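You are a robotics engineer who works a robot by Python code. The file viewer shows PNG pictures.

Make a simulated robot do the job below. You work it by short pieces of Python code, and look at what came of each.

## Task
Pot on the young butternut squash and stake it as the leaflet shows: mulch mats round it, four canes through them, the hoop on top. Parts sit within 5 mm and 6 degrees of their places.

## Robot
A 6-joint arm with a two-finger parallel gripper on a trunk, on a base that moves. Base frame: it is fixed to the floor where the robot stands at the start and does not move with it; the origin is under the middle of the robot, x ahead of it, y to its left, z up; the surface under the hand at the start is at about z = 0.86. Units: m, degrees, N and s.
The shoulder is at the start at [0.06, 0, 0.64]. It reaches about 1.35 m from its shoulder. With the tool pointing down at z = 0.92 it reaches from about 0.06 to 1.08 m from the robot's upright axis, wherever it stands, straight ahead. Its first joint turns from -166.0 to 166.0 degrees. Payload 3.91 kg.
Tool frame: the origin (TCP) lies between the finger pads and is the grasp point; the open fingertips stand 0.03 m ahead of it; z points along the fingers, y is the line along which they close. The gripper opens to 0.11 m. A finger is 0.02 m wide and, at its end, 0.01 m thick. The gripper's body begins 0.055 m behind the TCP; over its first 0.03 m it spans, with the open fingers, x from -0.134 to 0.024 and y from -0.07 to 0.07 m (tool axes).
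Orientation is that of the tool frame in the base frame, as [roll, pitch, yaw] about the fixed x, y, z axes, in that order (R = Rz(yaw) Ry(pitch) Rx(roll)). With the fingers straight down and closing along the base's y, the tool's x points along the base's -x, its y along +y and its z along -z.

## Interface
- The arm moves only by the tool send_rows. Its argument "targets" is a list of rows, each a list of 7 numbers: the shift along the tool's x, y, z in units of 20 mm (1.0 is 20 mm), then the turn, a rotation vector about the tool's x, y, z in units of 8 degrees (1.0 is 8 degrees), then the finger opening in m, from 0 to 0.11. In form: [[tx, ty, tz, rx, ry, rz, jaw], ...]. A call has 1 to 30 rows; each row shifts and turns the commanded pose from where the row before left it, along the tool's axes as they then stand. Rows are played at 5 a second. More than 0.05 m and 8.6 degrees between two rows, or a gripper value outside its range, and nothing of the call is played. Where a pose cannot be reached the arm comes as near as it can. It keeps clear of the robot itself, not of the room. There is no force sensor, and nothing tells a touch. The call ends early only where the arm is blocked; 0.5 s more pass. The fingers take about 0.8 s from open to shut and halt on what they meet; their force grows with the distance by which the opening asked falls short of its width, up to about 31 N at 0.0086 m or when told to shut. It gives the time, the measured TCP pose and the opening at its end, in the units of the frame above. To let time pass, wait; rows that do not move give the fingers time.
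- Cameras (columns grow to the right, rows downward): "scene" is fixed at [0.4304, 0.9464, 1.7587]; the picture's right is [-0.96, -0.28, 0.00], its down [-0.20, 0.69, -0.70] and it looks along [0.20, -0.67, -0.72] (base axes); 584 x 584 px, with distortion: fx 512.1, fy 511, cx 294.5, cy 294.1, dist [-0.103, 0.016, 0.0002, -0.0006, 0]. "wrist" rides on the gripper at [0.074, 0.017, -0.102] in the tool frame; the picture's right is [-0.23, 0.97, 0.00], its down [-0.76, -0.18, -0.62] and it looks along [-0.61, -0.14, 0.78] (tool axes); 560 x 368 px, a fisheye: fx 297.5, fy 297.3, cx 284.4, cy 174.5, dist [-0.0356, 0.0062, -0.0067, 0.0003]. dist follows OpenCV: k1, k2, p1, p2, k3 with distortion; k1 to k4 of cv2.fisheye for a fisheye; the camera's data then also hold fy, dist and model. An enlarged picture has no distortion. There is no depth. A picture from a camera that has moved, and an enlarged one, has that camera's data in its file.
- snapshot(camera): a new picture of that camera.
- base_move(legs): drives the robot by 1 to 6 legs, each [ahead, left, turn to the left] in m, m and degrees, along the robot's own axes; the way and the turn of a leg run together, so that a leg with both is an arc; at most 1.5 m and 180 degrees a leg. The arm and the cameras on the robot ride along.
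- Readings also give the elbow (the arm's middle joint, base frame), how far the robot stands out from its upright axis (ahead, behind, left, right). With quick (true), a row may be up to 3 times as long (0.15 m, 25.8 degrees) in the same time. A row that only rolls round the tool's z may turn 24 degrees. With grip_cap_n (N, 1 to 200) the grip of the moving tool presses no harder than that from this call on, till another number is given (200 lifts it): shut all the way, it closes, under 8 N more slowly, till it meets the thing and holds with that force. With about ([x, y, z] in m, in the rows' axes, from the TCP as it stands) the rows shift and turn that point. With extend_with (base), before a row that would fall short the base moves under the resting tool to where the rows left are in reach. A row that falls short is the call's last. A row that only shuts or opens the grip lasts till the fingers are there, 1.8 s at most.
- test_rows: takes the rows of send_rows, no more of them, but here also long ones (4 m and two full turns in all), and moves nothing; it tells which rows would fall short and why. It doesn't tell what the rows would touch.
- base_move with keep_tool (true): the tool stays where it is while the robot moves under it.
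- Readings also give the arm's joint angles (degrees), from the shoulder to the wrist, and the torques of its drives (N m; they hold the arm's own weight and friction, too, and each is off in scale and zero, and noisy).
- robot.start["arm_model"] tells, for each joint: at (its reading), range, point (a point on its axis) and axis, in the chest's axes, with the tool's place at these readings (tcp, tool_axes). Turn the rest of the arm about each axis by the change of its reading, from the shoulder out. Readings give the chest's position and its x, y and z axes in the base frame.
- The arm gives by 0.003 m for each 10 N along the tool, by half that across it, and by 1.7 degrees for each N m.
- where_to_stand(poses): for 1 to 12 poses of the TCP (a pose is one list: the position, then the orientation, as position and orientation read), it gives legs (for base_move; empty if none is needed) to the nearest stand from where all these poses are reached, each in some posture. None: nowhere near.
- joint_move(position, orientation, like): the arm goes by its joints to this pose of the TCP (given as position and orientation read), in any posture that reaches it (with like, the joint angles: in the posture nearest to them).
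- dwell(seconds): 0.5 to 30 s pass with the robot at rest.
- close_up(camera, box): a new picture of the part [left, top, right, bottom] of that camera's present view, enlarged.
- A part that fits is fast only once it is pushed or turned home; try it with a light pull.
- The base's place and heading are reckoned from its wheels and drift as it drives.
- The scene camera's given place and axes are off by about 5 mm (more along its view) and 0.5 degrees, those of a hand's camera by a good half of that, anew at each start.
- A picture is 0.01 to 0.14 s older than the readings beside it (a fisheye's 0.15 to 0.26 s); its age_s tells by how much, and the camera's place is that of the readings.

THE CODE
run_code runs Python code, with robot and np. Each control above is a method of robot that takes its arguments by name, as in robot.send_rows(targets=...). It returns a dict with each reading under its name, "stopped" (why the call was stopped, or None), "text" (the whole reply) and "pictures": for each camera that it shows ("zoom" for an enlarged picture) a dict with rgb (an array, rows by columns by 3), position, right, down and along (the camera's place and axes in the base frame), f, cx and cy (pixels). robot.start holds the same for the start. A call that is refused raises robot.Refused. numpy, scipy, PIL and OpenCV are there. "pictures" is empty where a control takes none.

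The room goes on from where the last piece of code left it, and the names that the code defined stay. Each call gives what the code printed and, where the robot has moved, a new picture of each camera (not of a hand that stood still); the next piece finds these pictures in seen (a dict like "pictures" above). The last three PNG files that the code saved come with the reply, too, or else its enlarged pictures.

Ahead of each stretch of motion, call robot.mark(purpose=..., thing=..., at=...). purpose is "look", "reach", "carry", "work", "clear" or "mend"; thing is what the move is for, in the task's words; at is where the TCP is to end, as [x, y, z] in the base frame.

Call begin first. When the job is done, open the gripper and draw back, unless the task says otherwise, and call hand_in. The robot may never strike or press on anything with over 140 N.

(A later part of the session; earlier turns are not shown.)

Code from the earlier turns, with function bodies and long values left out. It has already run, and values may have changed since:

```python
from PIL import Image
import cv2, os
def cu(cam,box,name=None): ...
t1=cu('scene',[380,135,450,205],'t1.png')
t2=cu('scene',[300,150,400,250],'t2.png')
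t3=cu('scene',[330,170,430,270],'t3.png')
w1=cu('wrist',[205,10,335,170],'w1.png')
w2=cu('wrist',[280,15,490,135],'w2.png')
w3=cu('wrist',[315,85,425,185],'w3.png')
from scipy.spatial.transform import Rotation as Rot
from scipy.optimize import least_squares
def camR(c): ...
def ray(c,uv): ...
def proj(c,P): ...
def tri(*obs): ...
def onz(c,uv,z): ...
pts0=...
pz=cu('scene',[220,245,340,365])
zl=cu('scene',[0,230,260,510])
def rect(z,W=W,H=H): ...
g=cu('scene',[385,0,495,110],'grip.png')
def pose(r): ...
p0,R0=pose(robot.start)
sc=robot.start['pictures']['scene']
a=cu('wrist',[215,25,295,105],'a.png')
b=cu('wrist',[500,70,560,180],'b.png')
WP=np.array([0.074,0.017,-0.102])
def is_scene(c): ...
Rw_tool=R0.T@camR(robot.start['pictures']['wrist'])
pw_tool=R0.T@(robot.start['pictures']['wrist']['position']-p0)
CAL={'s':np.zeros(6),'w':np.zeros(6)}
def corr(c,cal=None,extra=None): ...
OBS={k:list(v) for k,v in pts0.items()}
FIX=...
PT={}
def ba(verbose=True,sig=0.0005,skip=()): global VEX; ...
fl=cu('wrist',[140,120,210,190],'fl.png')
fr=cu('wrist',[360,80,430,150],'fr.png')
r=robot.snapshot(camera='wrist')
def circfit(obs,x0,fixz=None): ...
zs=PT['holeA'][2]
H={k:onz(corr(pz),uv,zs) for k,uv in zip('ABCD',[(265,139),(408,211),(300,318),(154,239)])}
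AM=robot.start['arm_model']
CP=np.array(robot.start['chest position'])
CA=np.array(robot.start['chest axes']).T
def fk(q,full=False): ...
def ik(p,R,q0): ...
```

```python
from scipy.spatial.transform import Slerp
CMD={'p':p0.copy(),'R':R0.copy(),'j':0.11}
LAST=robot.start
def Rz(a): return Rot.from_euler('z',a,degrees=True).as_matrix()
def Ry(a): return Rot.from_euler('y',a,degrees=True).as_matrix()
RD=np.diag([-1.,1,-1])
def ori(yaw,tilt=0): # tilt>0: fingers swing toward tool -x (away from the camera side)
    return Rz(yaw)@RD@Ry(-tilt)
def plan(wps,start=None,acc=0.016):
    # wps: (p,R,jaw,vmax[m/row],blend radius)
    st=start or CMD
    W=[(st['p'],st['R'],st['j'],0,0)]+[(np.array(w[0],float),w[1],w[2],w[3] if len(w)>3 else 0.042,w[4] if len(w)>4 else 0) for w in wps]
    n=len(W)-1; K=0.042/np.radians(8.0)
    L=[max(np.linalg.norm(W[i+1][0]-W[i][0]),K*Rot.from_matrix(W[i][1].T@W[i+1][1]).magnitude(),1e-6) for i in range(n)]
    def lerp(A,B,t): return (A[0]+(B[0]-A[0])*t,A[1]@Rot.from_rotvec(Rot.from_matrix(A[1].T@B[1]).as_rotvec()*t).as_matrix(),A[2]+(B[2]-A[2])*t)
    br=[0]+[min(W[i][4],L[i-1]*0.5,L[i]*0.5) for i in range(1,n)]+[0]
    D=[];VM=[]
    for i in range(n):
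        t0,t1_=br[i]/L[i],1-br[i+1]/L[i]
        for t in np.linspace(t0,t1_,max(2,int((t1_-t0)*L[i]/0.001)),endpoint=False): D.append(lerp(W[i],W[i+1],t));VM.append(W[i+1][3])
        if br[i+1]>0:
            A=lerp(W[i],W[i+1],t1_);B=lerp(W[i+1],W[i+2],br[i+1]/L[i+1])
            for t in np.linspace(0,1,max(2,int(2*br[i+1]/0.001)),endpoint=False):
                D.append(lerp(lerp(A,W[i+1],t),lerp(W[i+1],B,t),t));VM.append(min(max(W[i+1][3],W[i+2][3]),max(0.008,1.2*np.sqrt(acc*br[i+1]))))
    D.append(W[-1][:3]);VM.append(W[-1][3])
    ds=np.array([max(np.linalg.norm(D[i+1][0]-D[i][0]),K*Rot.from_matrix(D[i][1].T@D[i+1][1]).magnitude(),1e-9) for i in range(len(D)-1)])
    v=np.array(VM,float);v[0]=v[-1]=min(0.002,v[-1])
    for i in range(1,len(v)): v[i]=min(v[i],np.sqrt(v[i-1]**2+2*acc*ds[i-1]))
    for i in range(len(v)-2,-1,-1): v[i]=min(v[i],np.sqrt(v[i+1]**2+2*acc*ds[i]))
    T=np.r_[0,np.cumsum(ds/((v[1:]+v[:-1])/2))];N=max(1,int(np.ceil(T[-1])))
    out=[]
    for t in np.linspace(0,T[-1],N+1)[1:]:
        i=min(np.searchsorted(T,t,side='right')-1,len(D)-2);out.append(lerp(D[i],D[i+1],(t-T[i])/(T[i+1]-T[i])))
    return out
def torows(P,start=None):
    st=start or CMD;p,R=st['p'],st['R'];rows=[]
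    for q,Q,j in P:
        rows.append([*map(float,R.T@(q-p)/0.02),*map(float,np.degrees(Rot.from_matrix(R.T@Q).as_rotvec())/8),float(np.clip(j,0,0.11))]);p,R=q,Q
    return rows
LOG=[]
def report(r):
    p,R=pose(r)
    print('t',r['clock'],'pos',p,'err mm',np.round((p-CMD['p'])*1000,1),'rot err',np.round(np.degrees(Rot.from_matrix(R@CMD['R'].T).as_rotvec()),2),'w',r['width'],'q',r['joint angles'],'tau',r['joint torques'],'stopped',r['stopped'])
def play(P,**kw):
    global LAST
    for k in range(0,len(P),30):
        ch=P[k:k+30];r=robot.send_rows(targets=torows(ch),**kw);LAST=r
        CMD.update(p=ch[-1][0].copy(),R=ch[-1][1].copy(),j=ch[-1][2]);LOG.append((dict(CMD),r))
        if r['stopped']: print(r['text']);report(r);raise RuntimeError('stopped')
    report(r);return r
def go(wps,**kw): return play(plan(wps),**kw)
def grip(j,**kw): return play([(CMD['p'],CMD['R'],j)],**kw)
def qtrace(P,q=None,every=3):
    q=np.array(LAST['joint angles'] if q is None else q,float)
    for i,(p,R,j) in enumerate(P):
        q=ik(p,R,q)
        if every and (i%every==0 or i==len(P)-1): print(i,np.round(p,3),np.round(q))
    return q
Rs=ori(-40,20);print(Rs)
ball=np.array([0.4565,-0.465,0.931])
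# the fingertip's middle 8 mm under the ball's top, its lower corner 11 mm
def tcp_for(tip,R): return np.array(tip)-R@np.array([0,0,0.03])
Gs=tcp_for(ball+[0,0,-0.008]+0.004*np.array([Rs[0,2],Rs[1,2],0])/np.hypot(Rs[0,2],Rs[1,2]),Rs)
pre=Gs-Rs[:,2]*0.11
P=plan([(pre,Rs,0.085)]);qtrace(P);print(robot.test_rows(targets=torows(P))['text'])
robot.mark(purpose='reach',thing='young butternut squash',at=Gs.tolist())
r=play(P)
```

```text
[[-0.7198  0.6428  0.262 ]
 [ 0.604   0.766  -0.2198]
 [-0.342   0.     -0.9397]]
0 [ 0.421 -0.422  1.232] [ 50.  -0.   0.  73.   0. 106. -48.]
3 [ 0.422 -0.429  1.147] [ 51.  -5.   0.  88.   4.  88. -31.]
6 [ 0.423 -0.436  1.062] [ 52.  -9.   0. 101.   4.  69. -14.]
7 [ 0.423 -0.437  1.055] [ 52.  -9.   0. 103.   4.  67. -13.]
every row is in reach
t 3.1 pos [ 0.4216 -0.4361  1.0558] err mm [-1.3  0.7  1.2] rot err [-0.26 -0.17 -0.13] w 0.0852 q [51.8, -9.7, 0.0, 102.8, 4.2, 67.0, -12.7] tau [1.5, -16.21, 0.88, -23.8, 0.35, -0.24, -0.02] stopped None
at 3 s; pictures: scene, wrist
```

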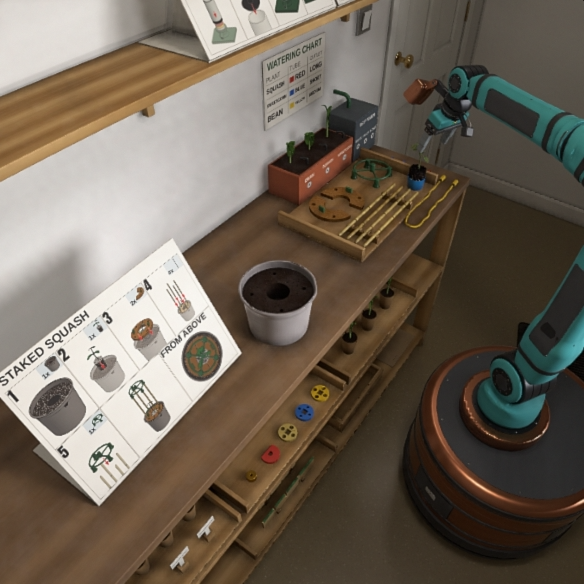

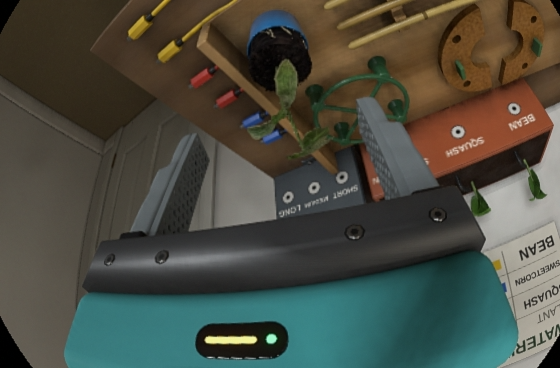

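```python
def toolcam(c,r):
    p,R=pose(r);return R.T@(c['position']-p),np.degrees(Rot.from_matrix(Rw_tool.T@R.T@camR(c)).as_rotvec())
print(toolcam(seen['wrist'],LAST))
v2a=cu('wrist',[230,0,330,100],'a.png')
v2b=cu('wrist',[430,0,550,150],'b.png')
v2c=cu('wrist',[300,0,420,150],'c.png')
for z in (v2a,v2b,v2c):
    print({k:np.round(proj(corr(z),p)[0]) for k,p in PT.items() if np.all(abs(proj(corr(z),p)[0]-280)<280)})
```

```text
(array([ 0.0739,  0.0176, -0.1024]), array([0.2558, 0.1063, 0.0689]))
{'stem': array([270., 421.]), 'c2t': array([503.,  81.]), 'leaf1': array([314., 387.])}
{'hub': array([ 52., 540.]), 'm1a': array([173., 431.]), 'm1b': array([177., 485.]), 'm2b': array([293., 442.]), 'c4t': array([ 40., 460.]), 'c3t': array([ 29., 439.]), 'c2t': array([ 17., 415.]), 'c1t': array([  3., 385.]), 'sq': array([158., 541.]), 'bean': array([255., 506.]), 'hoopA': array([ 68., 491.])}
{'hub': array([251., 491.]), 'c4t': array([213., 245.]), 'c3t': array([181., 179.]), 'c2t': array([143., 105.]), 'c1t': array([99., 12.]), 'leaf1': array([ 20., 302.]), 'node': array([ 17., 451.]), 'hoopA': array([300., 340.])}
at 3 s; pictures: a.png, b.png, c.png
```

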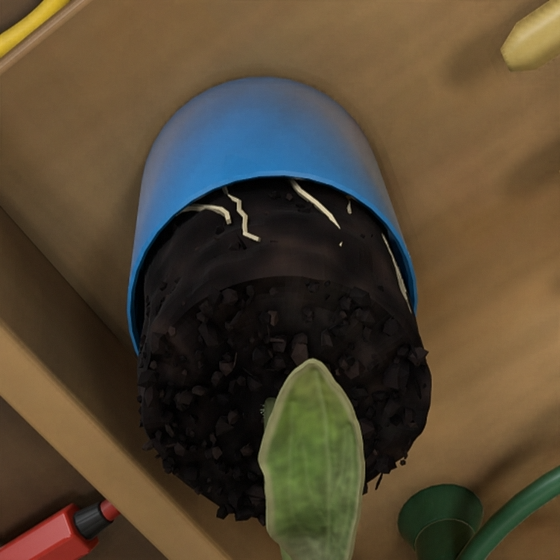

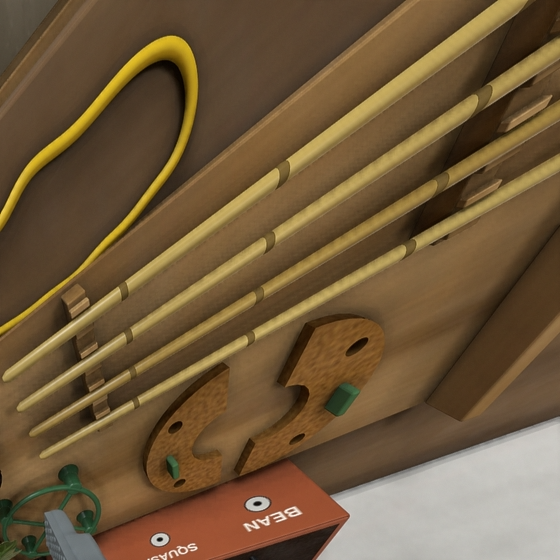

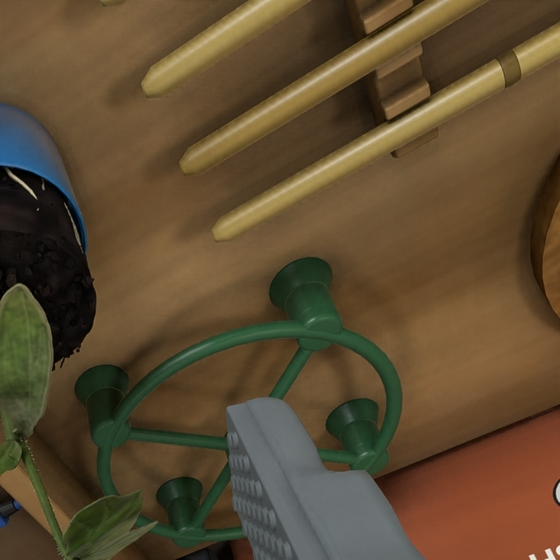

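```python
TC=[(robot.start['pictures']['wrist'],robot.start),(seen['wrist'],LAST)]
def mount():
    T=[toolcam(c,r) for c,r in TC]
    return WP,Rw_tool@Rot.from_rotvec(np.radians(np.mean([t[1] for t in T],0))).as_matrix()
def toolfromcam(c):
    pm,Rm=mount();R=camR(c)@Rm.T;return c['position']-R@pm,R
def setfix():
    p,R=toolfromcam(fl)
    FIX[:]=[(g,(303,520),p+R@np.array([0,0.063,0.03]),0.0015),(fl,(324,166),p+R@np.array([0.01,-0.055,0.03]),0.0007),(fl,(424,356),p+R@np.array([-0.01,-0.055,0.03]),0.0007),
    (fr,(149,171),p+R@np.array([0.01,0.055,0.03]),0.0007),(fr,(154,399),p+R@np.array([-0.01,0.055,0.03]),0.0007)]
setfix()
def add(c,**kw):
    for k,uv in kw.items(): OBS.setdefault(k,[]).append((c,uv))
add(v2c,c4t=(215,235),c3t=(182,167),c2t=(145,90))
add(v2a,leaf1=(313,360))
add(v2b,m1a=(175.5,428),m1b=(179.5,483),m2b=(297,437),sq=(159.5,539.5),bean=(258.5,504),m2a=(357,347),c1n2=(283,174),c2n2=(269,241),c3n2=(259,295),c4n2=(251,340),c2n3=(484,98),c3n3=(441,184),c4n3=(410,247),c1n1=(124,291))
add(t2,m2a=(195,390))
add(t3,c1n2=(363,278),c2n2=(316,260),c3n2=(271,241),c4n2=(226,222),c2n3=(239,335),c3n3=(192,315),c4n3=(147,294),c1n1=(435,205))
add(w2,c1n2=(242,280),c2n2=(229,314),c3n2=(218,345),c2n3=(318,325),c3n3=(303,355),c4n3=(290,384),c1n1=(147,267))
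add(v2a,root1=(339,228),root2=(259,240));add(t1,root1=(312,362),root2=(267,338))
ba()
print('cup rim',circfit([(t1,p) for p in [(228,340),(240,362),(270,379),(305,385),(345,380),(368,366),(375,352)]]+[(a,p) for p in [(210,215),(235,165),(270,138),(305,130),(350,137),(395,170),(428,250)]]+[(v2a,p) for p in [(130,300),(150,238),(200,192),(270,174),(340,186),(395,230),(416,290)]],[0.453,-0.466,0.91,0.03]))
print('ball top',circfit([(t1,p) for p in [(242,283),(255,305),(300,320),(345,319),(378,303),(383,285)]]+[(a,p) for p in [(204,245),(208,300),(250,365),(310,385),(375,370),(420,310),(305,160),(240,185)]]+[(v2a,p) for p in [(141,400),(170,325),(220,289),(285,276),(350,287),(410,330),(431,400)]],[0.453,-0.466,0.93,0.03]))
```

```text
scene [ 0.3834  0.1891 -0.4275] [-0.0853 -2.9274  7.4922] wrist [ 0.172   0.3004 -0.0439] [ 3.1189 -0.1226 -3.6111] sd [0.1431 0.151  0.1354] [0.564  0.5414 0.865 ]
m1a [ 0.6068 -0.3337  0.8807] sd [1.3 1.1 1.5] res [0.2 0.5 0.5]
m1b [ 0.6846 -0.3565  0.8804] sd [1.5 1.2 1.6] res [0.1 0.1 0. ]
m2b [ 0.7285 -0.2611  0.8795] sd [1.7 1.4 1.6] res [0.7 0.3 0.9]
stem [ 0.4535 -0.4633  0.9343] sd [0.9 1.  1.6] res [0.1 0.1]
c4t [ 0.5154 -0.4256  0.8918] sd [1.1 1.  1.6] res [0.1 0.3 0.2]
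c3t [ 0.491  -0.417   0.8918] sd [1.  1.  1.6] res [0.4 0.2 0.4]
c2t [ 0.4673 -0.4089  0.8912] sd [1.  0.9 1.6] res [0.4 0.2 0.2]
c1t [ 0.4428 -0.3997  0.8919] sd [1.  1.  1.6] res [0.1 0.1]
c4b [ 0.622  -0.127   0.8926] sd [1.5 1.4 1.6] res [0. 0.]
c3b [ 0.5975 -0.1182  0.892 ] sd [1.5 1.4 1.6] res [0.2 0.2]
c2b [ 0.5732 -0.1099  0.8921] sd [1.4 1.4 1.6] res [0. 0.]
c1b [ 0.5488 -0.101   0.892 ] sd [1.4 1.4 1.6] res [0.2 0.2]
sq [ 0.7239 -0.4064  0.9108] sd [1.6 1.3 1.6] res [0.1 0.2 0.2]
bean [ 0.7562 -0.3122  0.9114] sd [1.7 1.3 1.6] res [0.5 0.3 0.7]
leaf1 [ 0.4304 -0.4278  0.9811] sd [0.8 0.8 1.3] res [0.2 0.4 0.5]
node [ 0.4572 -0.4629  0.9803] sd [0.9 1.  1.4] res [0.4 0.4]
holeA [0.7122 0.1449 0.9692] sd [1.9 2.3 1.8] res [0.2 0.2]
m2a [ 0.6583 -0.2207  0.8809] sd [1.5 1.3 1.6] res [0.2 0.2]
c1n2 [ 0.4958 -0.2506  0.8939] sd [1.1 1.  1.4] res [0.3 0.5 0.6]
c2n2 [ 0.52   -0.2593  0.893 ] sd [1.2 1.  1.4] res [0.4 0.2 0.6]
c3n2 [ 0.5439 -0.2678  0.8934] sd [1.2 1.  1.4] res [0.1 0.2 0.2]
c4n2 [ 0.5684 -0.2767  0.8939] sd [1.2 1.1 1.5] res [0.6 0.6]
c2n3 [ 0.5451 -0.1888  0.8934] sd [1.3 1.2 1.4] res [0.3 0.3 0.4]
c3n3 [ 0.5692 -0.1979  0.893 ] sd [1.3 1.2 1.5] res [0.5 0.1 0.6]
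c4n3 [ 0.593  -0.2066  0.8935] sd [1.3 1.2 1.5] res [0.4 0.4 0.4]
c1n1 [ 0.4704 -0.3208  0.8943] sd [1.  0.9 1.5] res [0.2 0.1 0.2]
root1 [ 0.4505 -0.4382  0.9173] sd [1.  1.2 1.7] res [0.1 0.1]
root2 [ 0.4588 -0.4597  0.9038] sd [2.5 2.9 3.4] res [12.1 12. ]
fix [1.8 0.8 0.7 0.1 0.2]
cup rim (array([ 0.4564, -0.4632,  0.9078,  0.027 ]), array([-0. , -0.1,  0.1, -0.5, -0.7, -0.1,  1.1,  0.2, -0.8, -1.1, -1.5, -1.7, -1.8, -0.3,  0.5,  1.4,  1.8,  1.5,  1.3,  0.8, -0.2]))
ball top (array([ 0.4566, -0.4629,  0.9344,  0.0261]), array([-0.1,  1.4, -0.5, -1.4, -0.5,  0.7, -0.1, -0.2,  0.6, -0.3, -0.2, -0.2, -1. , -0.8, -0. ,  1.1,  1.2,  0.7,  0.3, -0. , -0.7]))
at 3 s; pictures: none, as the robot has not moved
```

```python
OBS.pop('root2')
ball=np.array([0.4566,-0.463,0.932])
Gs=tcp_for(ball+[0,0,-0.009]+0.004*np.array([Rs[0,2],Rs[1,2],0])/np.hypot(Rs[0,2],Rs[1,2]),Rs)+[0.0005,-0.0003,-0.0003]
robot.mark(purpose='reach',thing='young butternut squash',at=Gs.tolist())
go([(Gs,Rs,0.072,0.03)])
r=grip(0.0,grip_cap_n=16)
z=cu('scene',[380,125,460,205],'a.png')
z=cu('wrist',[180,40,380,230],'b.png')
```

```text
t 4.8 pos [ 0.4517 -0.4581  0.9512] err mm [-0.6  1.2  0.3] rot err [-0.21  0.04 -0.07] w 0.0729 q [50.7, -5.5, 0.0, 109.6, 4.2, 56.1, -12.4] tau [1.53, -19.97, 0.63, -23.99, 0.28, -0.3, 0.0] stopped None
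t 6.4 pos [ 0.4518 -0.4582  0.9513] err mm [-0.5  1.1  0.4] rot err [-0.14 -0.02 -0.13] w 0.0486 q [50.8, -5.5, 0.0, 109.7, 4.4, 56.0, -12.5] tau [1.44, -21.13, 0.85, -24.31, 0.46, -0.3, 0.02] stopped None
at 6 s; pictures: scene, wrist, a.png, b.png
```

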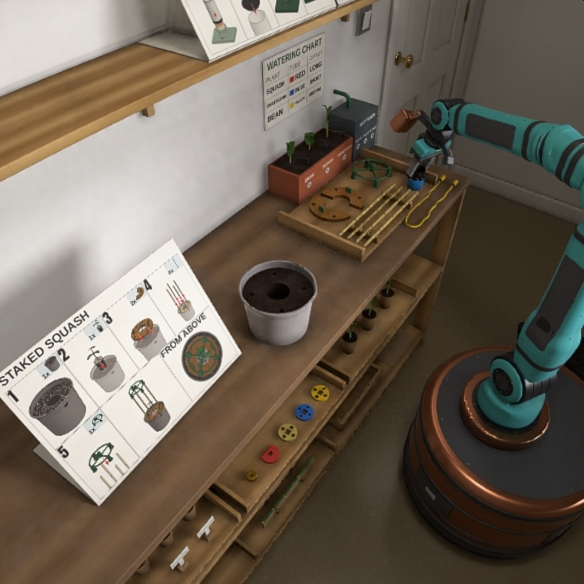

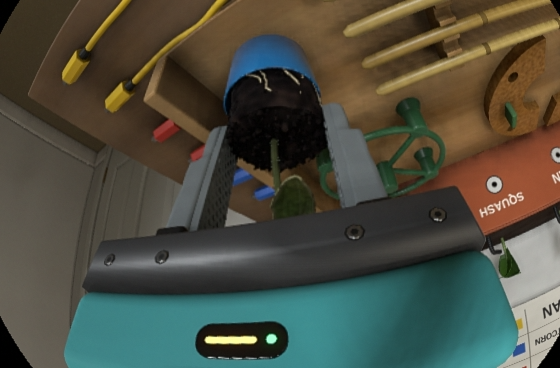

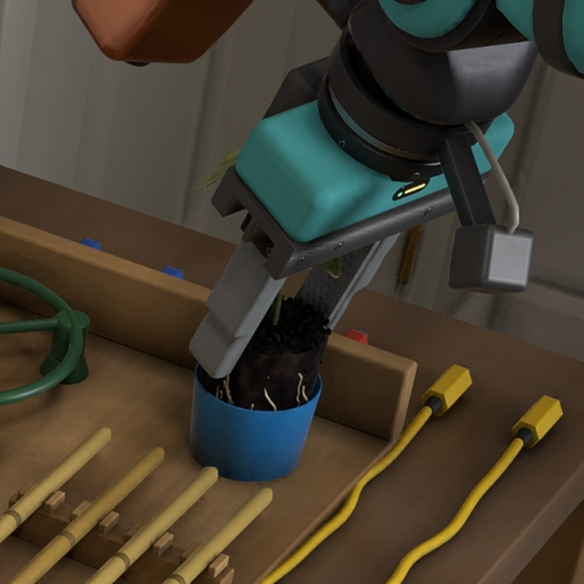

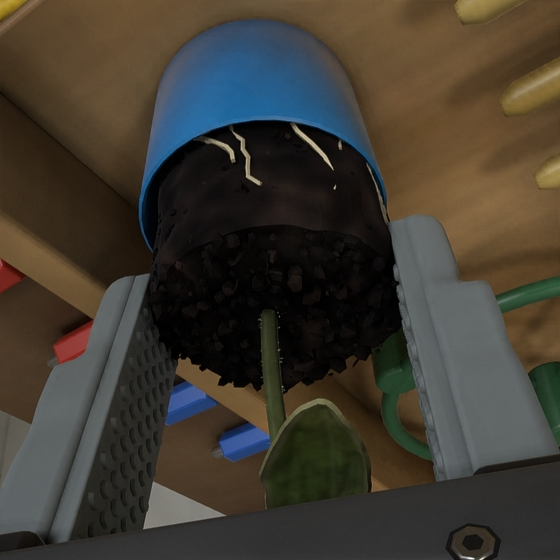

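```python
TC.append((seen['wrist'],LAST));print(toolcam(*TC[-1]))
v3a=z; Gs_r=LAST
v3b=cu('wrist',[335,0,435,130],'c.png')
print({k:np.round(proj(corr(v3b),p)[0]) for k,p in PT.items() if np.all(abs(proj(corr(v3b),p)[0]-280)<280)})
potc=np.array([0.687,0.197,0.969])
robot.mark(purpose='carry',thing='young butternut squash',at=[0.684,0.206,1.005])
r=go([(Gs+[0,0,0.06],Rs,0.0,0.02)])
z=cu('scene',[380,125,460,205],'a.png')
v4a=cu('wrist',[180,0,380,200],'b.png')
```

```text
(array([ 0.0727,  0.0182, -0.1032]), array([0.2415, 0.1912, 0.0654]))
{'c4t': array([209., 426.]), 'c3t': array([166., 331.]), 'c2t': array([111., 214.]), 'c1t': array([43., 55.]), 'hoopA': array([318., 550.])}
t 8.0 pos [ 0.4512 -0.4577  1.0122] err mm [-1.1  1.6  1.3] rot err [-0.2  -0.09 -0.13] w 0.0486 q [50.8, -6.2, 0.0, 103.9, 4.1, 62.4, -12.0] tau [2.4, -20.55, 0.91, -24.87, 0.46, -0.29, -0.05] stopped None
at 8 s; pictures: scene, wrist, c.png, a.png, b.png
```

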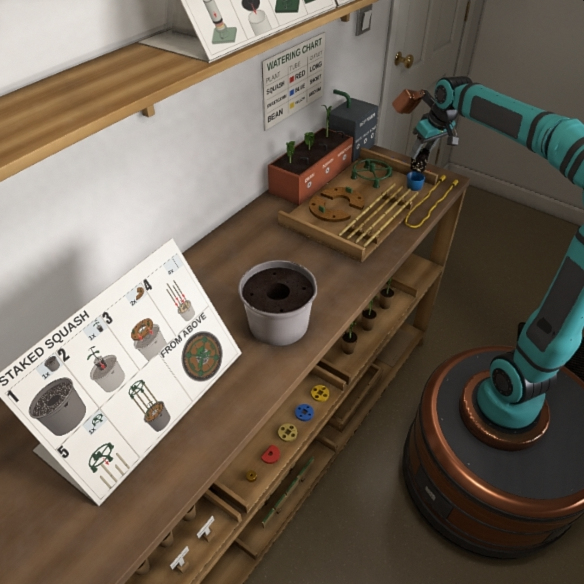

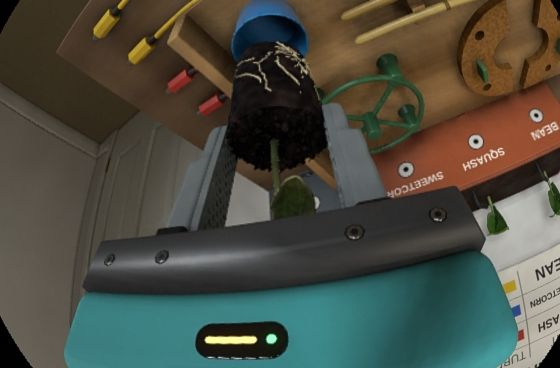

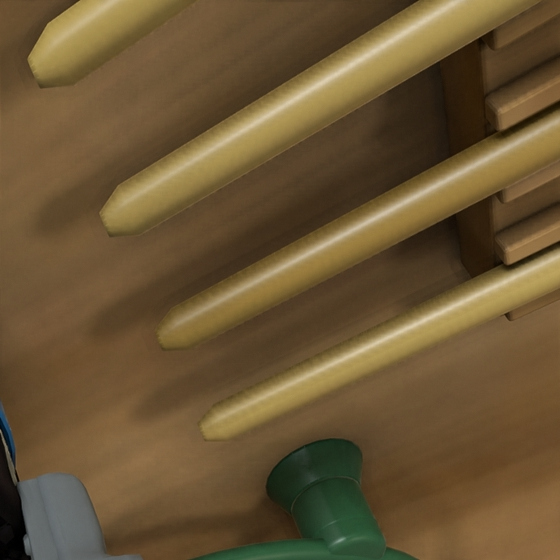

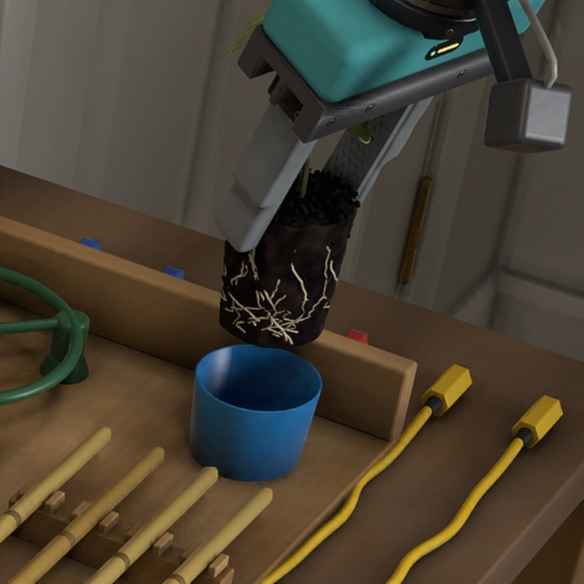

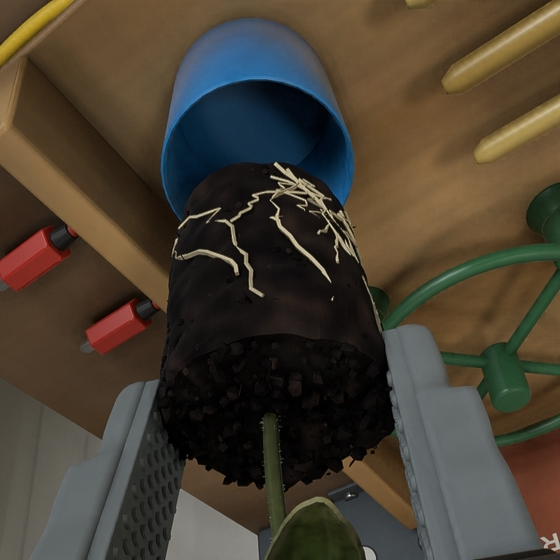

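```python
TC.append((seen['wrist'],LAST));print(toolcam(*TC[-1]))
add(v3b,c4t=(203,431),c3t=(160,339),c2t=(103,225),c1t=(33,73))
offb=Rs.T@(ball-Gs)
Rp=ori(-64.5,20)
def ball_at(P): return np.array(P)-Rp@offb
hov=ball_at([0.687,0.197,1.056])
P=plan([(CMD['p']+[0.03,0.09,0.07],ori(-44,20),0,0.04,0.06),(hov+[-0.04,-0.12,0.015],ori(-60,20),0,0.04,0.05),(hov,Rp,0,0.04)])
qtrace(P);r=play(P)
TC.append((seen['wrist'],LAST)) if False else None
s5=cu('scene',[225,220,335,330],'a.png')
v5a=cu('wrist',[150,0,400,200],'b.png')
```

```text
(array([ 0.0728,  0.0166, -0.1019]), array([0.2403, 0.1446, 0.0593]))
0 [ 0.455 -0.452  1.016] [ 50.  -6.   0. 104.   4.  63. -11.]
3 [ 0.48  -0.378  1.068] [ 42. -10.   0. 101.  -1.  68.   2.]
6 [ 0.516 -0.277  1.083] [ 29. -12.   0. 102.  -7.  71.  19.]
9 [ 0.554 -0.169  1.085] [ 14. -12.   0. 102. -12.  74.  39.]
12 [ 0.593 -0.061  1.087] [  0. -10.   0. 100. -16.  79.  56.]
15 [0.631 0.044 1.089] [-11.  -5.   0.  95. -19.  83.  71.]
18 [0.663 0.137 1.083] [-19.   1.   0.  89. -20.  87.  82.]
21 [0.685 0.202 1.075] [-24.   6.   0.  85. -20.  89.  89.]
t 13.6 pos [0.6826 0.205  1.0759] err mm [-2.   2.8  1. ] rot err [-0.4  -0.09  0.27] w 0.0486 q [-24.5, 5.2, 0.0, 85.0, -20.3, 89.4, 88.9] tau [2.13, -31.87, 0.99, -23.49, -0.5, 0.27, -0.04] stopped None
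at 14 s; pictures: scene, wrist, a.png, b.png
```

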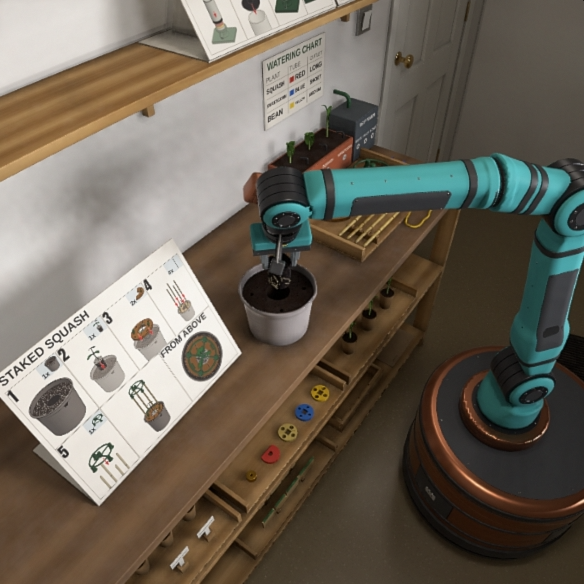

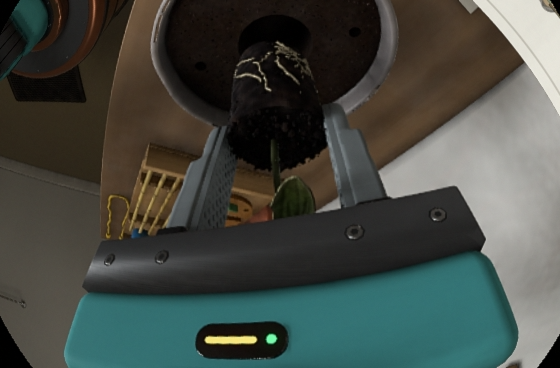

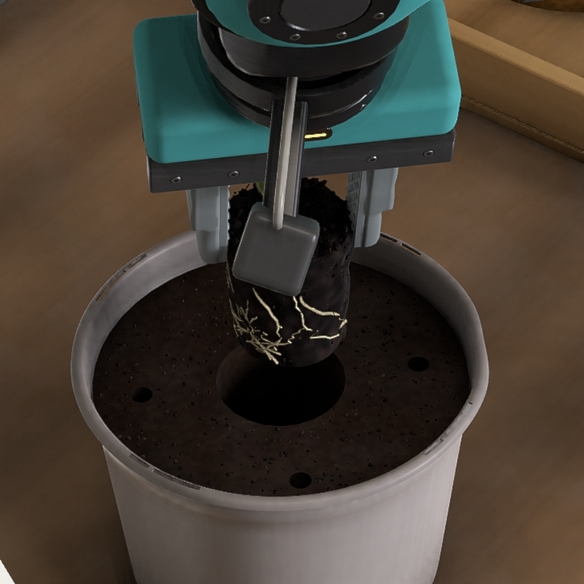

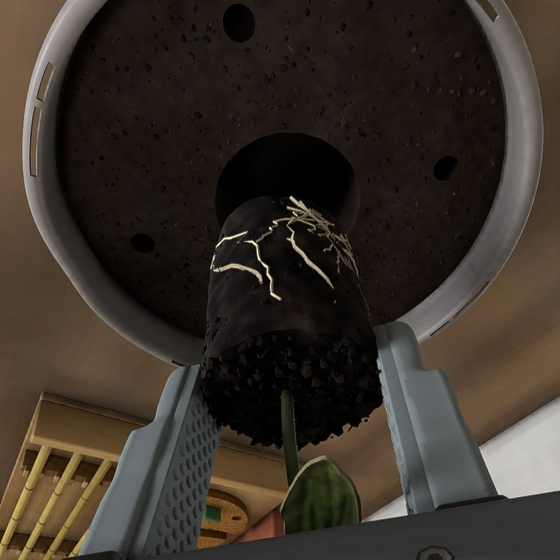

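```python
TC.append((seen['wrist'],LAST));print(toolcam(*TC[-1]))
def crop(z,uv,s=20,k=10,gam=0.55):
    u,v=uv;M=np.float32([[k,0,-(u-s)*k],[0,k,-(v-s)*k]])
    im=cv2.warpAffine(z['rgb'],M,(2*s*k,2*s*k),flags=cv2.INTER_CUBIC)
    return (255*(im/255.)**gam).astype(np.uint8)
def darkblob(z,uv,s=22):
    u,v=int(uv[0]),int(uv[1]);gry=cv2.GaussianBlur(z['rgb'].astype(np.float32).sum(2),(0,0),1.0)
    x0,y0=max(u-s,0),max(v-s,0);w=gry[y0:v+s+1,x0:u+s+1]
    th=(gry[v,u]+np.median(np.r_[w[0],w[-1],w[:,0],w[:,-1]]))/2
    m=cv2.morphologyEx((w<th).astype(np.uint8),cv2.MORPH_OPEN,np.ones((3,3)))
    n,lab=cv2.connectedComponents(m);mm=(lab==lab[v-y0,u-x0]).astype(np.uint8)
    cs,_=cv2.findContours(mm,cv2.RETR_EXTERNAL,cv2.CHAIN_APPROX_NONE);e=cv2.fitEllipse(cs[0])
    print(uv,'->',np.round(e[0][0]+x0,1),np.round(e[0][1]+y0,1),np.round(e[1],1));return (e[0][0]+x0,e[0][1]+y0)
OBS.pop('holeA')
add(pz,hA=darkblob(pz,(265,139)),hB=darkblob(pz,(408,211)),hC=darkblob(pz,(300,318),14),hD=darkblob(pz,(154,239)))
add(b,hA=(409,424))
add(v5a,hC=darkblob(v5a,(238,22),26),hB=darkblob(v5a,(142,243)),hD=darkblob(v5a,(445,168)))
add(v3a,root1=(332,168));OBS['root1']=OBS['root1'][:2]
ba(verbose=['h','c1','m'])
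for k in 'ABCD': print(k,[round(np.linalg.norm(PT['h'+k]-PT['h'+j])*1000,1) for j in 'ABCD'])
print('mat holes',np.linalg.norm(PT['m1a']-PT['m1b']),np.linalg.norm(PT['m2a']-PT['m2b']))
for cm,r in LOG:
    p,R=pose(r);print(np.round((p-cm['p'])*1000,1),np.round(np.degrees(Rot.from_matrix(R@cm['R'].T).as_rotvec()),2))
Image.fromarray((255*(v5a['rgb']/255.)**0.5).astype(np.uint8)).resize((1120,1120),Image.BICUBIC).save('a.png')
```

```text
(array([ 0.0732,  0.0189, -0.1022]), array([ 0.2323, -0.0424,  0.0977]))
(265, 139) -> 265.4 139.3 [10.6 16.5]
(408, 211) -> 407.2 211.1 [12.3 18.4]
(300, 318) -> 299.4 317.8 [14.3 19.4]
(154, 239) -> 154.7 239.5 [12.5 17.2]
(238, 22) -> 238.2 22.5 [30.4 38.1]
(142, 243) -> 142.3 242.9 [17.8 23.8]
(445, 168) -> 444.5 167.2 [17.5 27.3]
scene [ 0.4438  0.1649 -0.2077] [-3.5355 -1.0243  2.1032] wrist [-0.0557  0.0411  0.0212] [ 3.8051 -0.7771 -3.8109] sd [0.1174 0.1222 0.0927] [0.514  0.4916 0.8615]
m1a [ 0.6093 -0.3355  0.8791] sd [0.9 0.9 1.1] res [0.2 0.5 0.5]
m1b [ 0.6875 -0.3588  0.8789] sd [1.  1.  1.1] res [0.1 0.1 0. ]
m2b [ 0.7319 -0.2632  0.8782] sd [1.  1.1 1.1] res [0.5 0.  1.3]
c1t [ 0.4442 -0.4014  0.89  ] sd [0.7 0.8 1.2] res [0.1 0.3 0.4]
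c1b [ 0.5516 -0.1017  0.8899] sd [0.8 1.1 1. ] res [0.2 0.2]
m2a [ 0.6614 -0.2222  0.8791] sd [0.9 1.1 1.1] res [0.1 0.1]
c1n2 [ 0.4978 -0.2515  0.8921] sd [0.8 0.9 1. ] res [0.2 0.5 0.6]
c1n1 [ 0.4721 -0.3219  0.8926] sd [0.7 0.8 1.1] res [0.3 0.1 0.3]
hA [0.7163 0.1444 0.9671] sd [0.9 1.5 1.3] res [0.2 0.2]
hB [0.6399 0.1717 0.9678] sd [0.7 2.3 2.7] res [0. 0.]
hC [0.6669 0.2486 0.9676] sd [0.8 1.4 2.4] res [0.2 0.2]
hD [0.7434 0.2216 0.9676] sd [1.4 1.9 2.9] res [0.1 0.1]
fix [1.3 0.6 0.7 0.1 0.1]
A [np.float64(0.0), np.float64(81.1), np.float64(115.3), np.float64(81.8)]
B [np.float64(81.1), np.float64(0.0), np.float64(81.5), np.float64(115.0)]
C [np.float64(115.3), np.float64(81.5), np.float64(0.0), np.float64(81.2)]
D [np.float64(81.8), np.float64(115.0), np.float64(81.2), np.float64(0.0)]
mat holes 0.08158439701039066 0.0816502936651294
[-1.3  0.7  1.2] [-0.26 -0.17 -0.13]
[-0.6  1.2  0.3] [-0.21  0.04 -0.07]
[-0.5  1.1  0.4] [-0.14 -0.02 -0.13]
[-1.1  1.6  1.3] [-0.2  -0.09 -0.13]
[-2.   2.8  1. ] [-0.4  -0.09  0.27]
at 14 s; pictures: a.png
```

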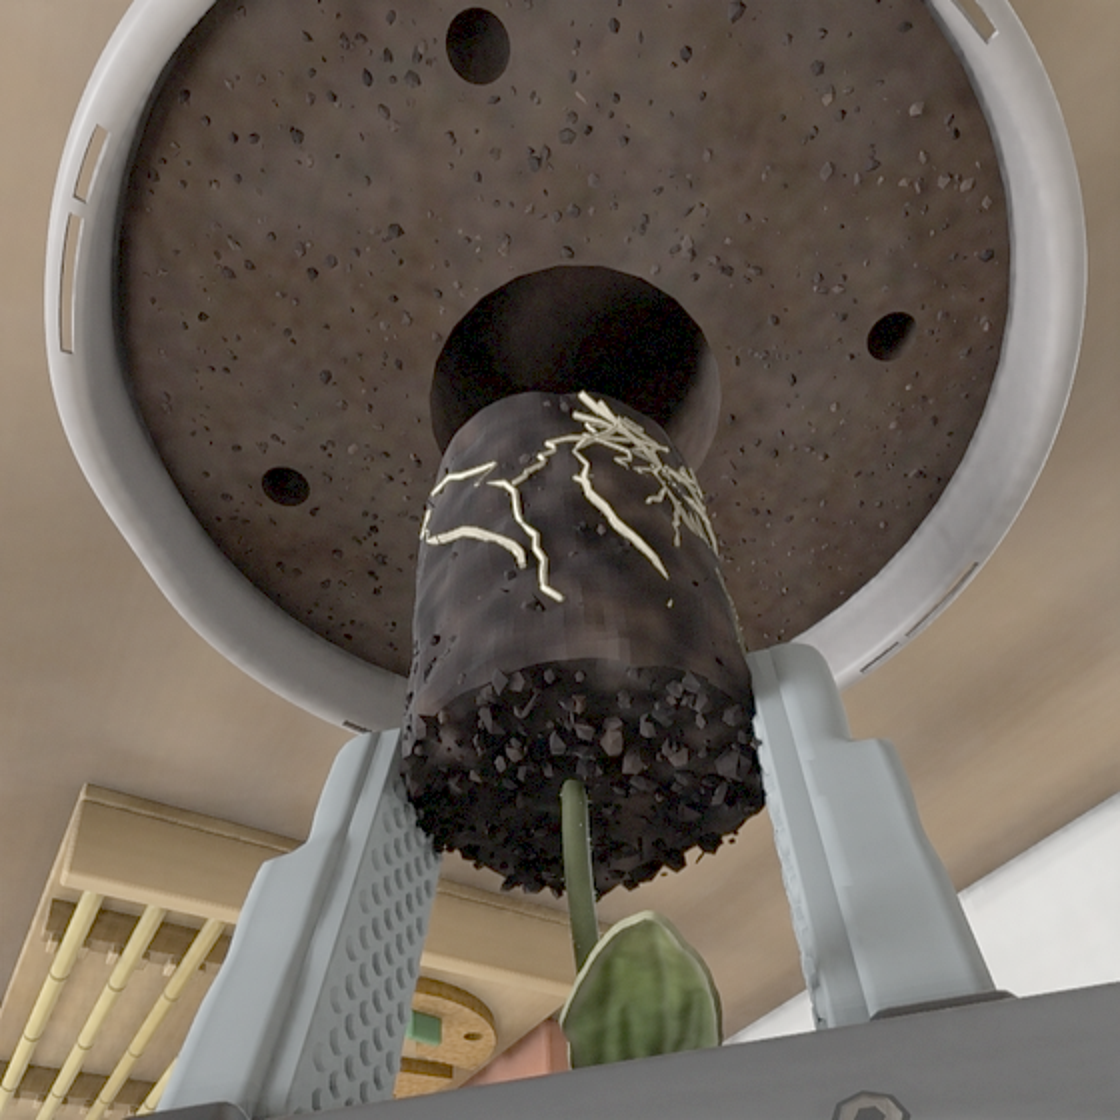

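```python
def cx(c):
    k=tuple(np.round(c['position'],4))
    return corr(c,extra=VEX.get(k)) if not is_scene(c) else corr(c)
def circfit(obs,x0,fixz=None,fixr=None):
    def f(x):
        z=x[2] if fixz is None else fixz
        return [np.linalg.norm(onz(cx(c),uv,z)[:2]-x[:2])-(fixr or x[3]) for c,uv in obs]
    s=least_squares(f,x0);return s.x,np.round(s.fun*1000,1)
potc=np.mean([PT['h'+k] for k in 'ABCD'],0);print(potc)
h=lambda L:[(v5a,(p[0]/2-0.25,p[1]/2-0.25)) for p in L]
print('hole',circfit(h([(431,400),(445,335),(500,281),(570,265),(640,280),(700,330),(720,400),(706,455),(436,450)]),[*potc,0.026],potc[2]))
for zt in (1.053,1.056): print('top',circfit(h([(415,712),(470,682),(540,662),(620,659),(700,678),(750,702),(402,770),(430,835),(763,790),(700,865),(560,888)]),[0.687,0.197,zt,0.026],zt))
for zb in (0.995,1.0,1.005): print('bot',circfit(h([(452,437),(480,408),(520,393),(560,390),(620,398),(670,428),(698,470)]),[0.687,0.197,zb,0.024],zb),circfit([(s5,p) for p in [(230,320),(243,345),(270,363),(300,367),(330,357),(347,335)]],[0.687,0.197,zb,0.024],zb))
print('cup rim',circfit([(t1,p) for p in [(228,340),(240,362),(270,379),(305,385),(345,380),(368,366),(375,352)]]+[(v3a,p) for p in [(139,215),(160,163),(200,131),(260,116),(320,123),(365,155),(386,200)]]+[(v2a,p) for p in [(130,300),(150,238),(200,192),(270,174),(340,186),(395,230),(416,290)]],[0.453,-0.466,0.91,0.03]))
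print(circfit([(t1,p) for p in [(242,283),(255,305),(300,320),(345,319),(378,303),(383,285)]]+[(v3a,p) for p in [(160,270),(200,243),(270,226),(340,233),(390,260)]]+[(v2a,p) for p in [(141,400),(170,325),(220,289),(285,276),(350,287),(410,330),(431,400)]],[0.453,-0.466,0.93,0.03]))
zz=cu('scene',[255,270,305,320]);Image.fromarray((255*(pz['rgb'][160:300,210:360]/255.)**0.4).astype(np.uint8)).resize((900,840),Image.BICUBIC).save('a.png')
```

```text
[0.6916 0.1966 0.9675]
hole (array([0.6918, 0.1963, 2.1732, 0.0269]), array([-0.6,  0.3,  0.5, -0.1, -0.3, -0.1,  0.1,  0.1,  0.2]))
top (array([0.6891, 0.1935, 1.053 , 0.0268]), array([ 1.8,  0.5, -0.3, -0.7, -0.7,  0.5, -0.3, -1.2, -0.7,  1.4, -0.3]))
top (array([0.6881, 0.1972, 1.056 , 0.026 ]), array([ 1.8,  0.5, -0.3, -0.7, -0.7,  0.5, -0.3, -1.2, -0.7,  1.4, -0.3]))
bot (array([0.6886, 0.1941, 0.995 , 0.0244]), array([-0.3,  0.5,  0.2, -0.3, -0.1,  0. ,  0.1])) (array([0.6882, 0.1911, 0.995 , 0.0243]), array([ 1. , -1.3, -0.2,  0.9,  0.5, -0.8]))
bot (array([0.6875, 0.1979, 1.    , 0.0236]), array([-0.3,  0.5,  0.2, -0.3, -0.1,  0. ,  0.1])) (array([0.6866, 0.1961, 1.    , 0.0241]), array([ 1. , -1.3, -0.2,  0.8,  0.5, -0.7]))
bot (array([0.6865, 0.2017, 1.005 , 0.0228]), array([-0.3,  0.4,  0.2, -0.3, -0.1,  0. ,  0.1])) (array([0.6849, 0.201 , 0.9954, 0.0239]), array([ 1. , -1.3, -0.2,  0.8,  0.5, -0.7]))
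cup rim (array([ 0.4573, -0.4631,  0.9075,  0.0271]), array([ 0.2,  0.1,  0.3, -0.2, -0.7, -0.3,  0.7, -1.4, -1.3, -0.3,  0.4,  1.2,  0.8,  1. ,  0.9,  1.1,  0.7, -0.1, -0.6, -1. , -1.5]))
(array([ 0.4581, -0.464 ,  0.9336,  0.0264]), array([-0.5,  1.3, -0.2, -0.9, -0.2,  0.6, -1.2, -0.8, -0.1,  1. ,  2. ,  0.2,  0.9,  0.7, -0. , -0.6, -0.9, -1.4]))
at 14 s; pictures: a.png
```

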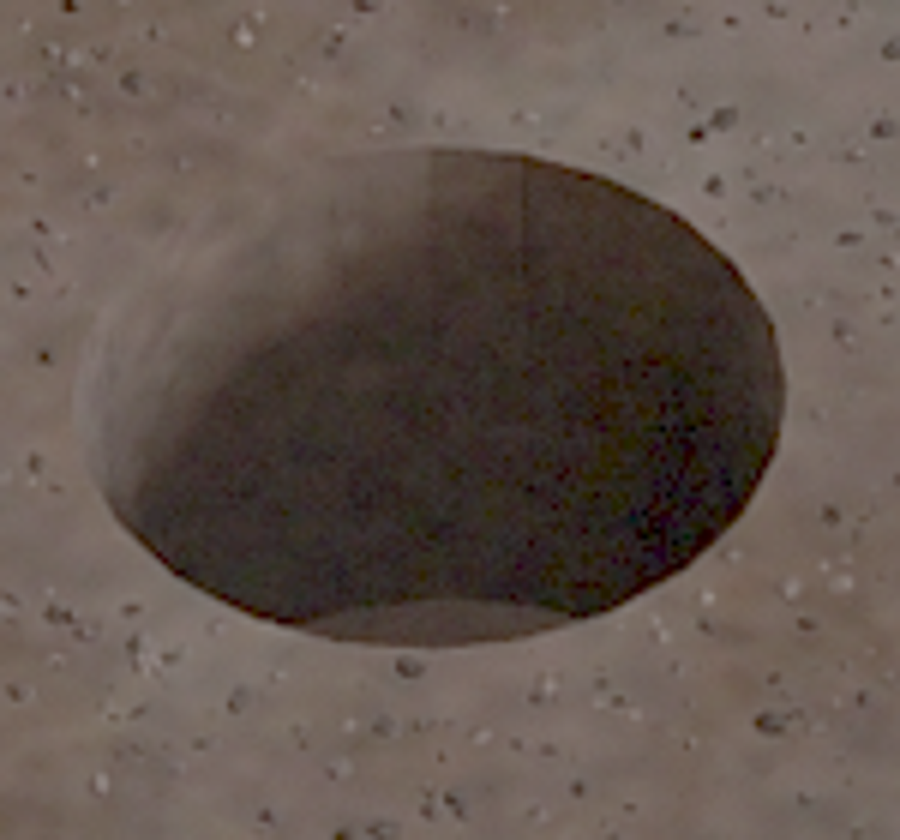

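```python
o,d=ray(cx(pz),(284.2,260))
for zz_ in (0.925,0.92,0.915): P=o+d*(zz_-o[2])/d[2];print(zz_,np.linalg.norm(P[:2]-potc[:2]))
def rebase(idx=None,show=True):
    L=[LOG[i] for i in (idx if idx is not None else range(len(LOG)))]
    c0=np.mean([cm['p'] for cm,r in L],0)
    def f(x):
        D=Rot.from_rotvec(x[:3]).as_matrix();e=[]
        for cm,r in L:
            p,R=pose(r);e+=list((p-(c0+D@(cm['p']-c0)+x[3:]))/0.0005)+list(Rot.from_matrix(R@(D@cm['R']).T).as_rotvec()/0.002)
        return e
    s=least_squares(f,np.zeros(6),x_scale=0.001);x=s.x;D=Rot.from_rotvec(x[:3]).as_matrix()
    if show: print('rebase',np.degrees(x[:3]),x[3:]*1000);print(np.round(s.fun.reshape(-1,6)*[.5,.5,.5,.115,.115,.115],2))
    for cm in [l[0] for l in LOG]+[CMD]: cm['p']=c0+D@(cm['p']-c0)+x[3:];cm['R']=D@cm['R']
rebase()
print(CMD['p'])
tgt=CMD['p']+[0.004,-0.0005,-0.0752]
robot.mark(purpose='carry',thing='young butternut squash',at=tgt.tolist())
r=go([(CMD['p']+[0.004,-0.0005,-0.018],CMD['R'],0,0.012,0.008),(tgt,CMD['R'],0,0.008)])
s6=cu('scene',[225,235,335,345],'a.png')
v6a=cu('wrist',[150,0,400,200],'b.png')
```

```text
0.925 0.01957464998367259
0.92 0.024441528766206245
0.915 0.029309322456097953
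rebase [-0.1322 -0.1169  0.0495] [-1.1063  1.4699  0.856 ]
[[-0.18 -0.82  0.27 -0.13 -0.05 -0.18]
 [ 0.27 -0.13 -0.78 -0.08  0.16 -0.12]
 [ 0.37 -0.23 -0.68 -0.    0.1  -0.18]
 [-0.11  0.13  0.22 -0.07  0.02 -0.18]
 [-0.34  1.04  0.97 -0.27  0.03  0.22]]
[0.6829 0.204  1.0749]
t 16.0 pos [0.6876 0.2028 1.0003] err mm [ 0.7 -0.7  0.6] rot err [-0.27  0.03  0.22] w 0.0486 q [-24.1, 5.4, 0.0, 92.6, -20.5, 81.9, 91.2] tau [2.69, -32.17, 0.91, -23.74, -0.61, 0.54, -0.08] stopped None
at 16 s; pictures: scene, wrist, a.png, b.png
```

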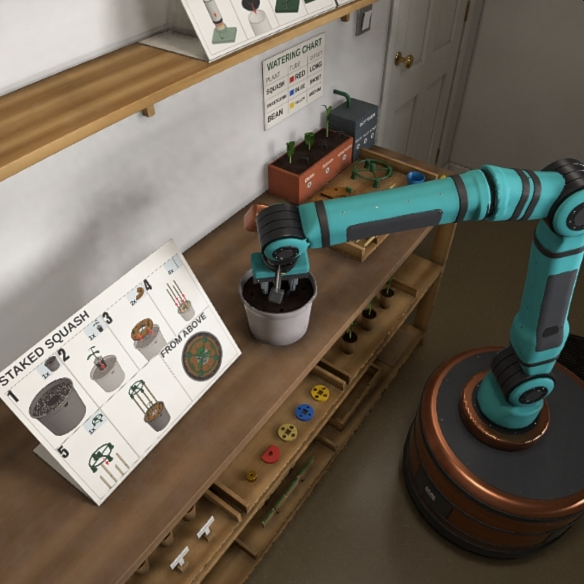

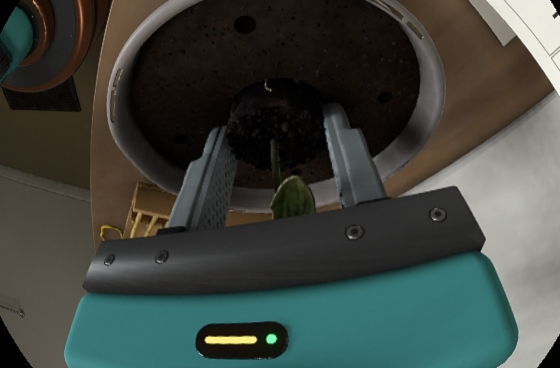

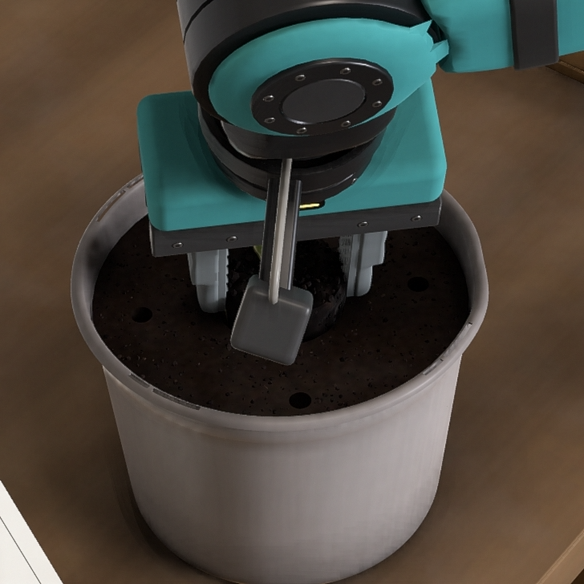

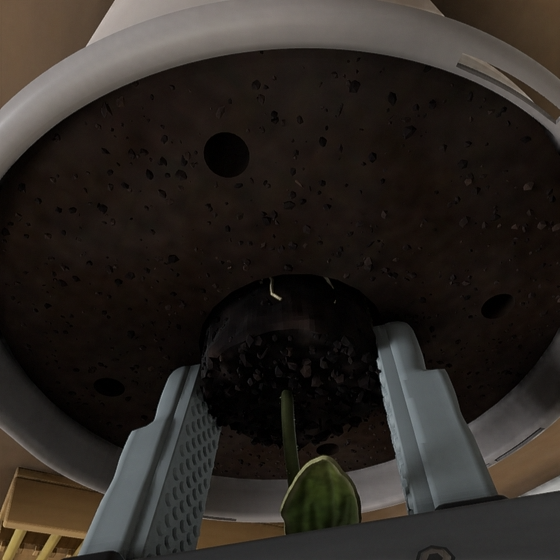

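```python
TC.append((seen['wrist'],LAST));print(toolcam(*TC[-1]))
add(v6a,hC=darkblob(v6a,(226,154),30),hB=darkblob(v6a,(109,386),22),hD=darkblob(v6a,(497,306),22))
ba(verbose=['h'])
potc=np.mean([PT['h'+k] for k in 'ABCD'],0);print(potc)
def oncyl(c,uv,cen,rad,far=False):
    o,d=ray(cx(c),uv);A=d[:2]@d[:2];B=2*d[:2]@(o[:2]-cen[:2]);C=np.sum((o[:2]-cen[:2])**2)-rad**2
    t=(-B+(1 if far else -1)*np.sqrt(B*B-4*A*C))/(2*A);return o+d*t
bc=np.array([0.4572,-0.4635])
print('lifted',oncyl(z,(292,225),bc,0.0255),oncyl(z,(275,344),bc,0.024))
print('lifted wrist',oncyl(v4a,(275,333),bc,0.0255),oncyl(v4a,(262,163),bc,0.024))
print('now',oncyl(v6a,(290,330),potc,0.0255),'hole bottom',[oncyl(pz,(284.2,260),potc,r_,True)[2] for r_ in (0.0245,0.0265)])
Image.fromarray((255*(v6a['rgb']/255.)**0.45).astype(np.uint8)).resize((1120,1120),Image.BICUBIC).save('a.png')
```

```text
(array([ 0.0722,  0.0178, -0.1023]), array([ 0.2763, -0.0435, -0.0189]))
(226, 154) -> 226.0 154.4 [42.8 46. ]
(109, 386) -> 108.7 386.7 [16.7 30.5]
(497, 306) -> 495.0 305.6 [17.2 32.5]
scene [ 0.4391  0.1612 -0.235 ] [-3.76   -0.3828  0.215 ] wrist [-0.0454  0.0721  0.012 ] [ 3.7149 -0.757  -3.8875] sd [0.1151 0.1199 0.0832] [0.5105 0.4877 0.8596]
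hA [0.7164 0.1453 0.9669] sd [0.9 1.4 1.3] res [0.2 0.2]
hB [0.6402 0.1711 0.9662] sd [0.6 1.7 1.7] res [0.1 0.2 0.1]
hC [0.6673 0.2486 0.9661] sd [0.6 1.3 2. ] res [0.2 0.  0.3]
hD [0.7442 0.2213 0.966 ] sd [1.2 1.5 2. ] res [0.2 0.2 0.1]
fix [1.2 0.6 0.7 0.1 0.2]
[0.692  0.1966 0.9663]
lifted [ 0.4574 -0.438   0.9946] [ 0.4545 -0.4397  0.9378]
lifted wrist [ 0.442  -0.443   0.9934] [ 0.4433 -0.4439  0.9388]
now [0.6853 0.2212 0.9842] hole bottom [np.float64(0.9186822113153922), np.float64(0.9166274079750901)]
at 16 s; pictures: a.png
```

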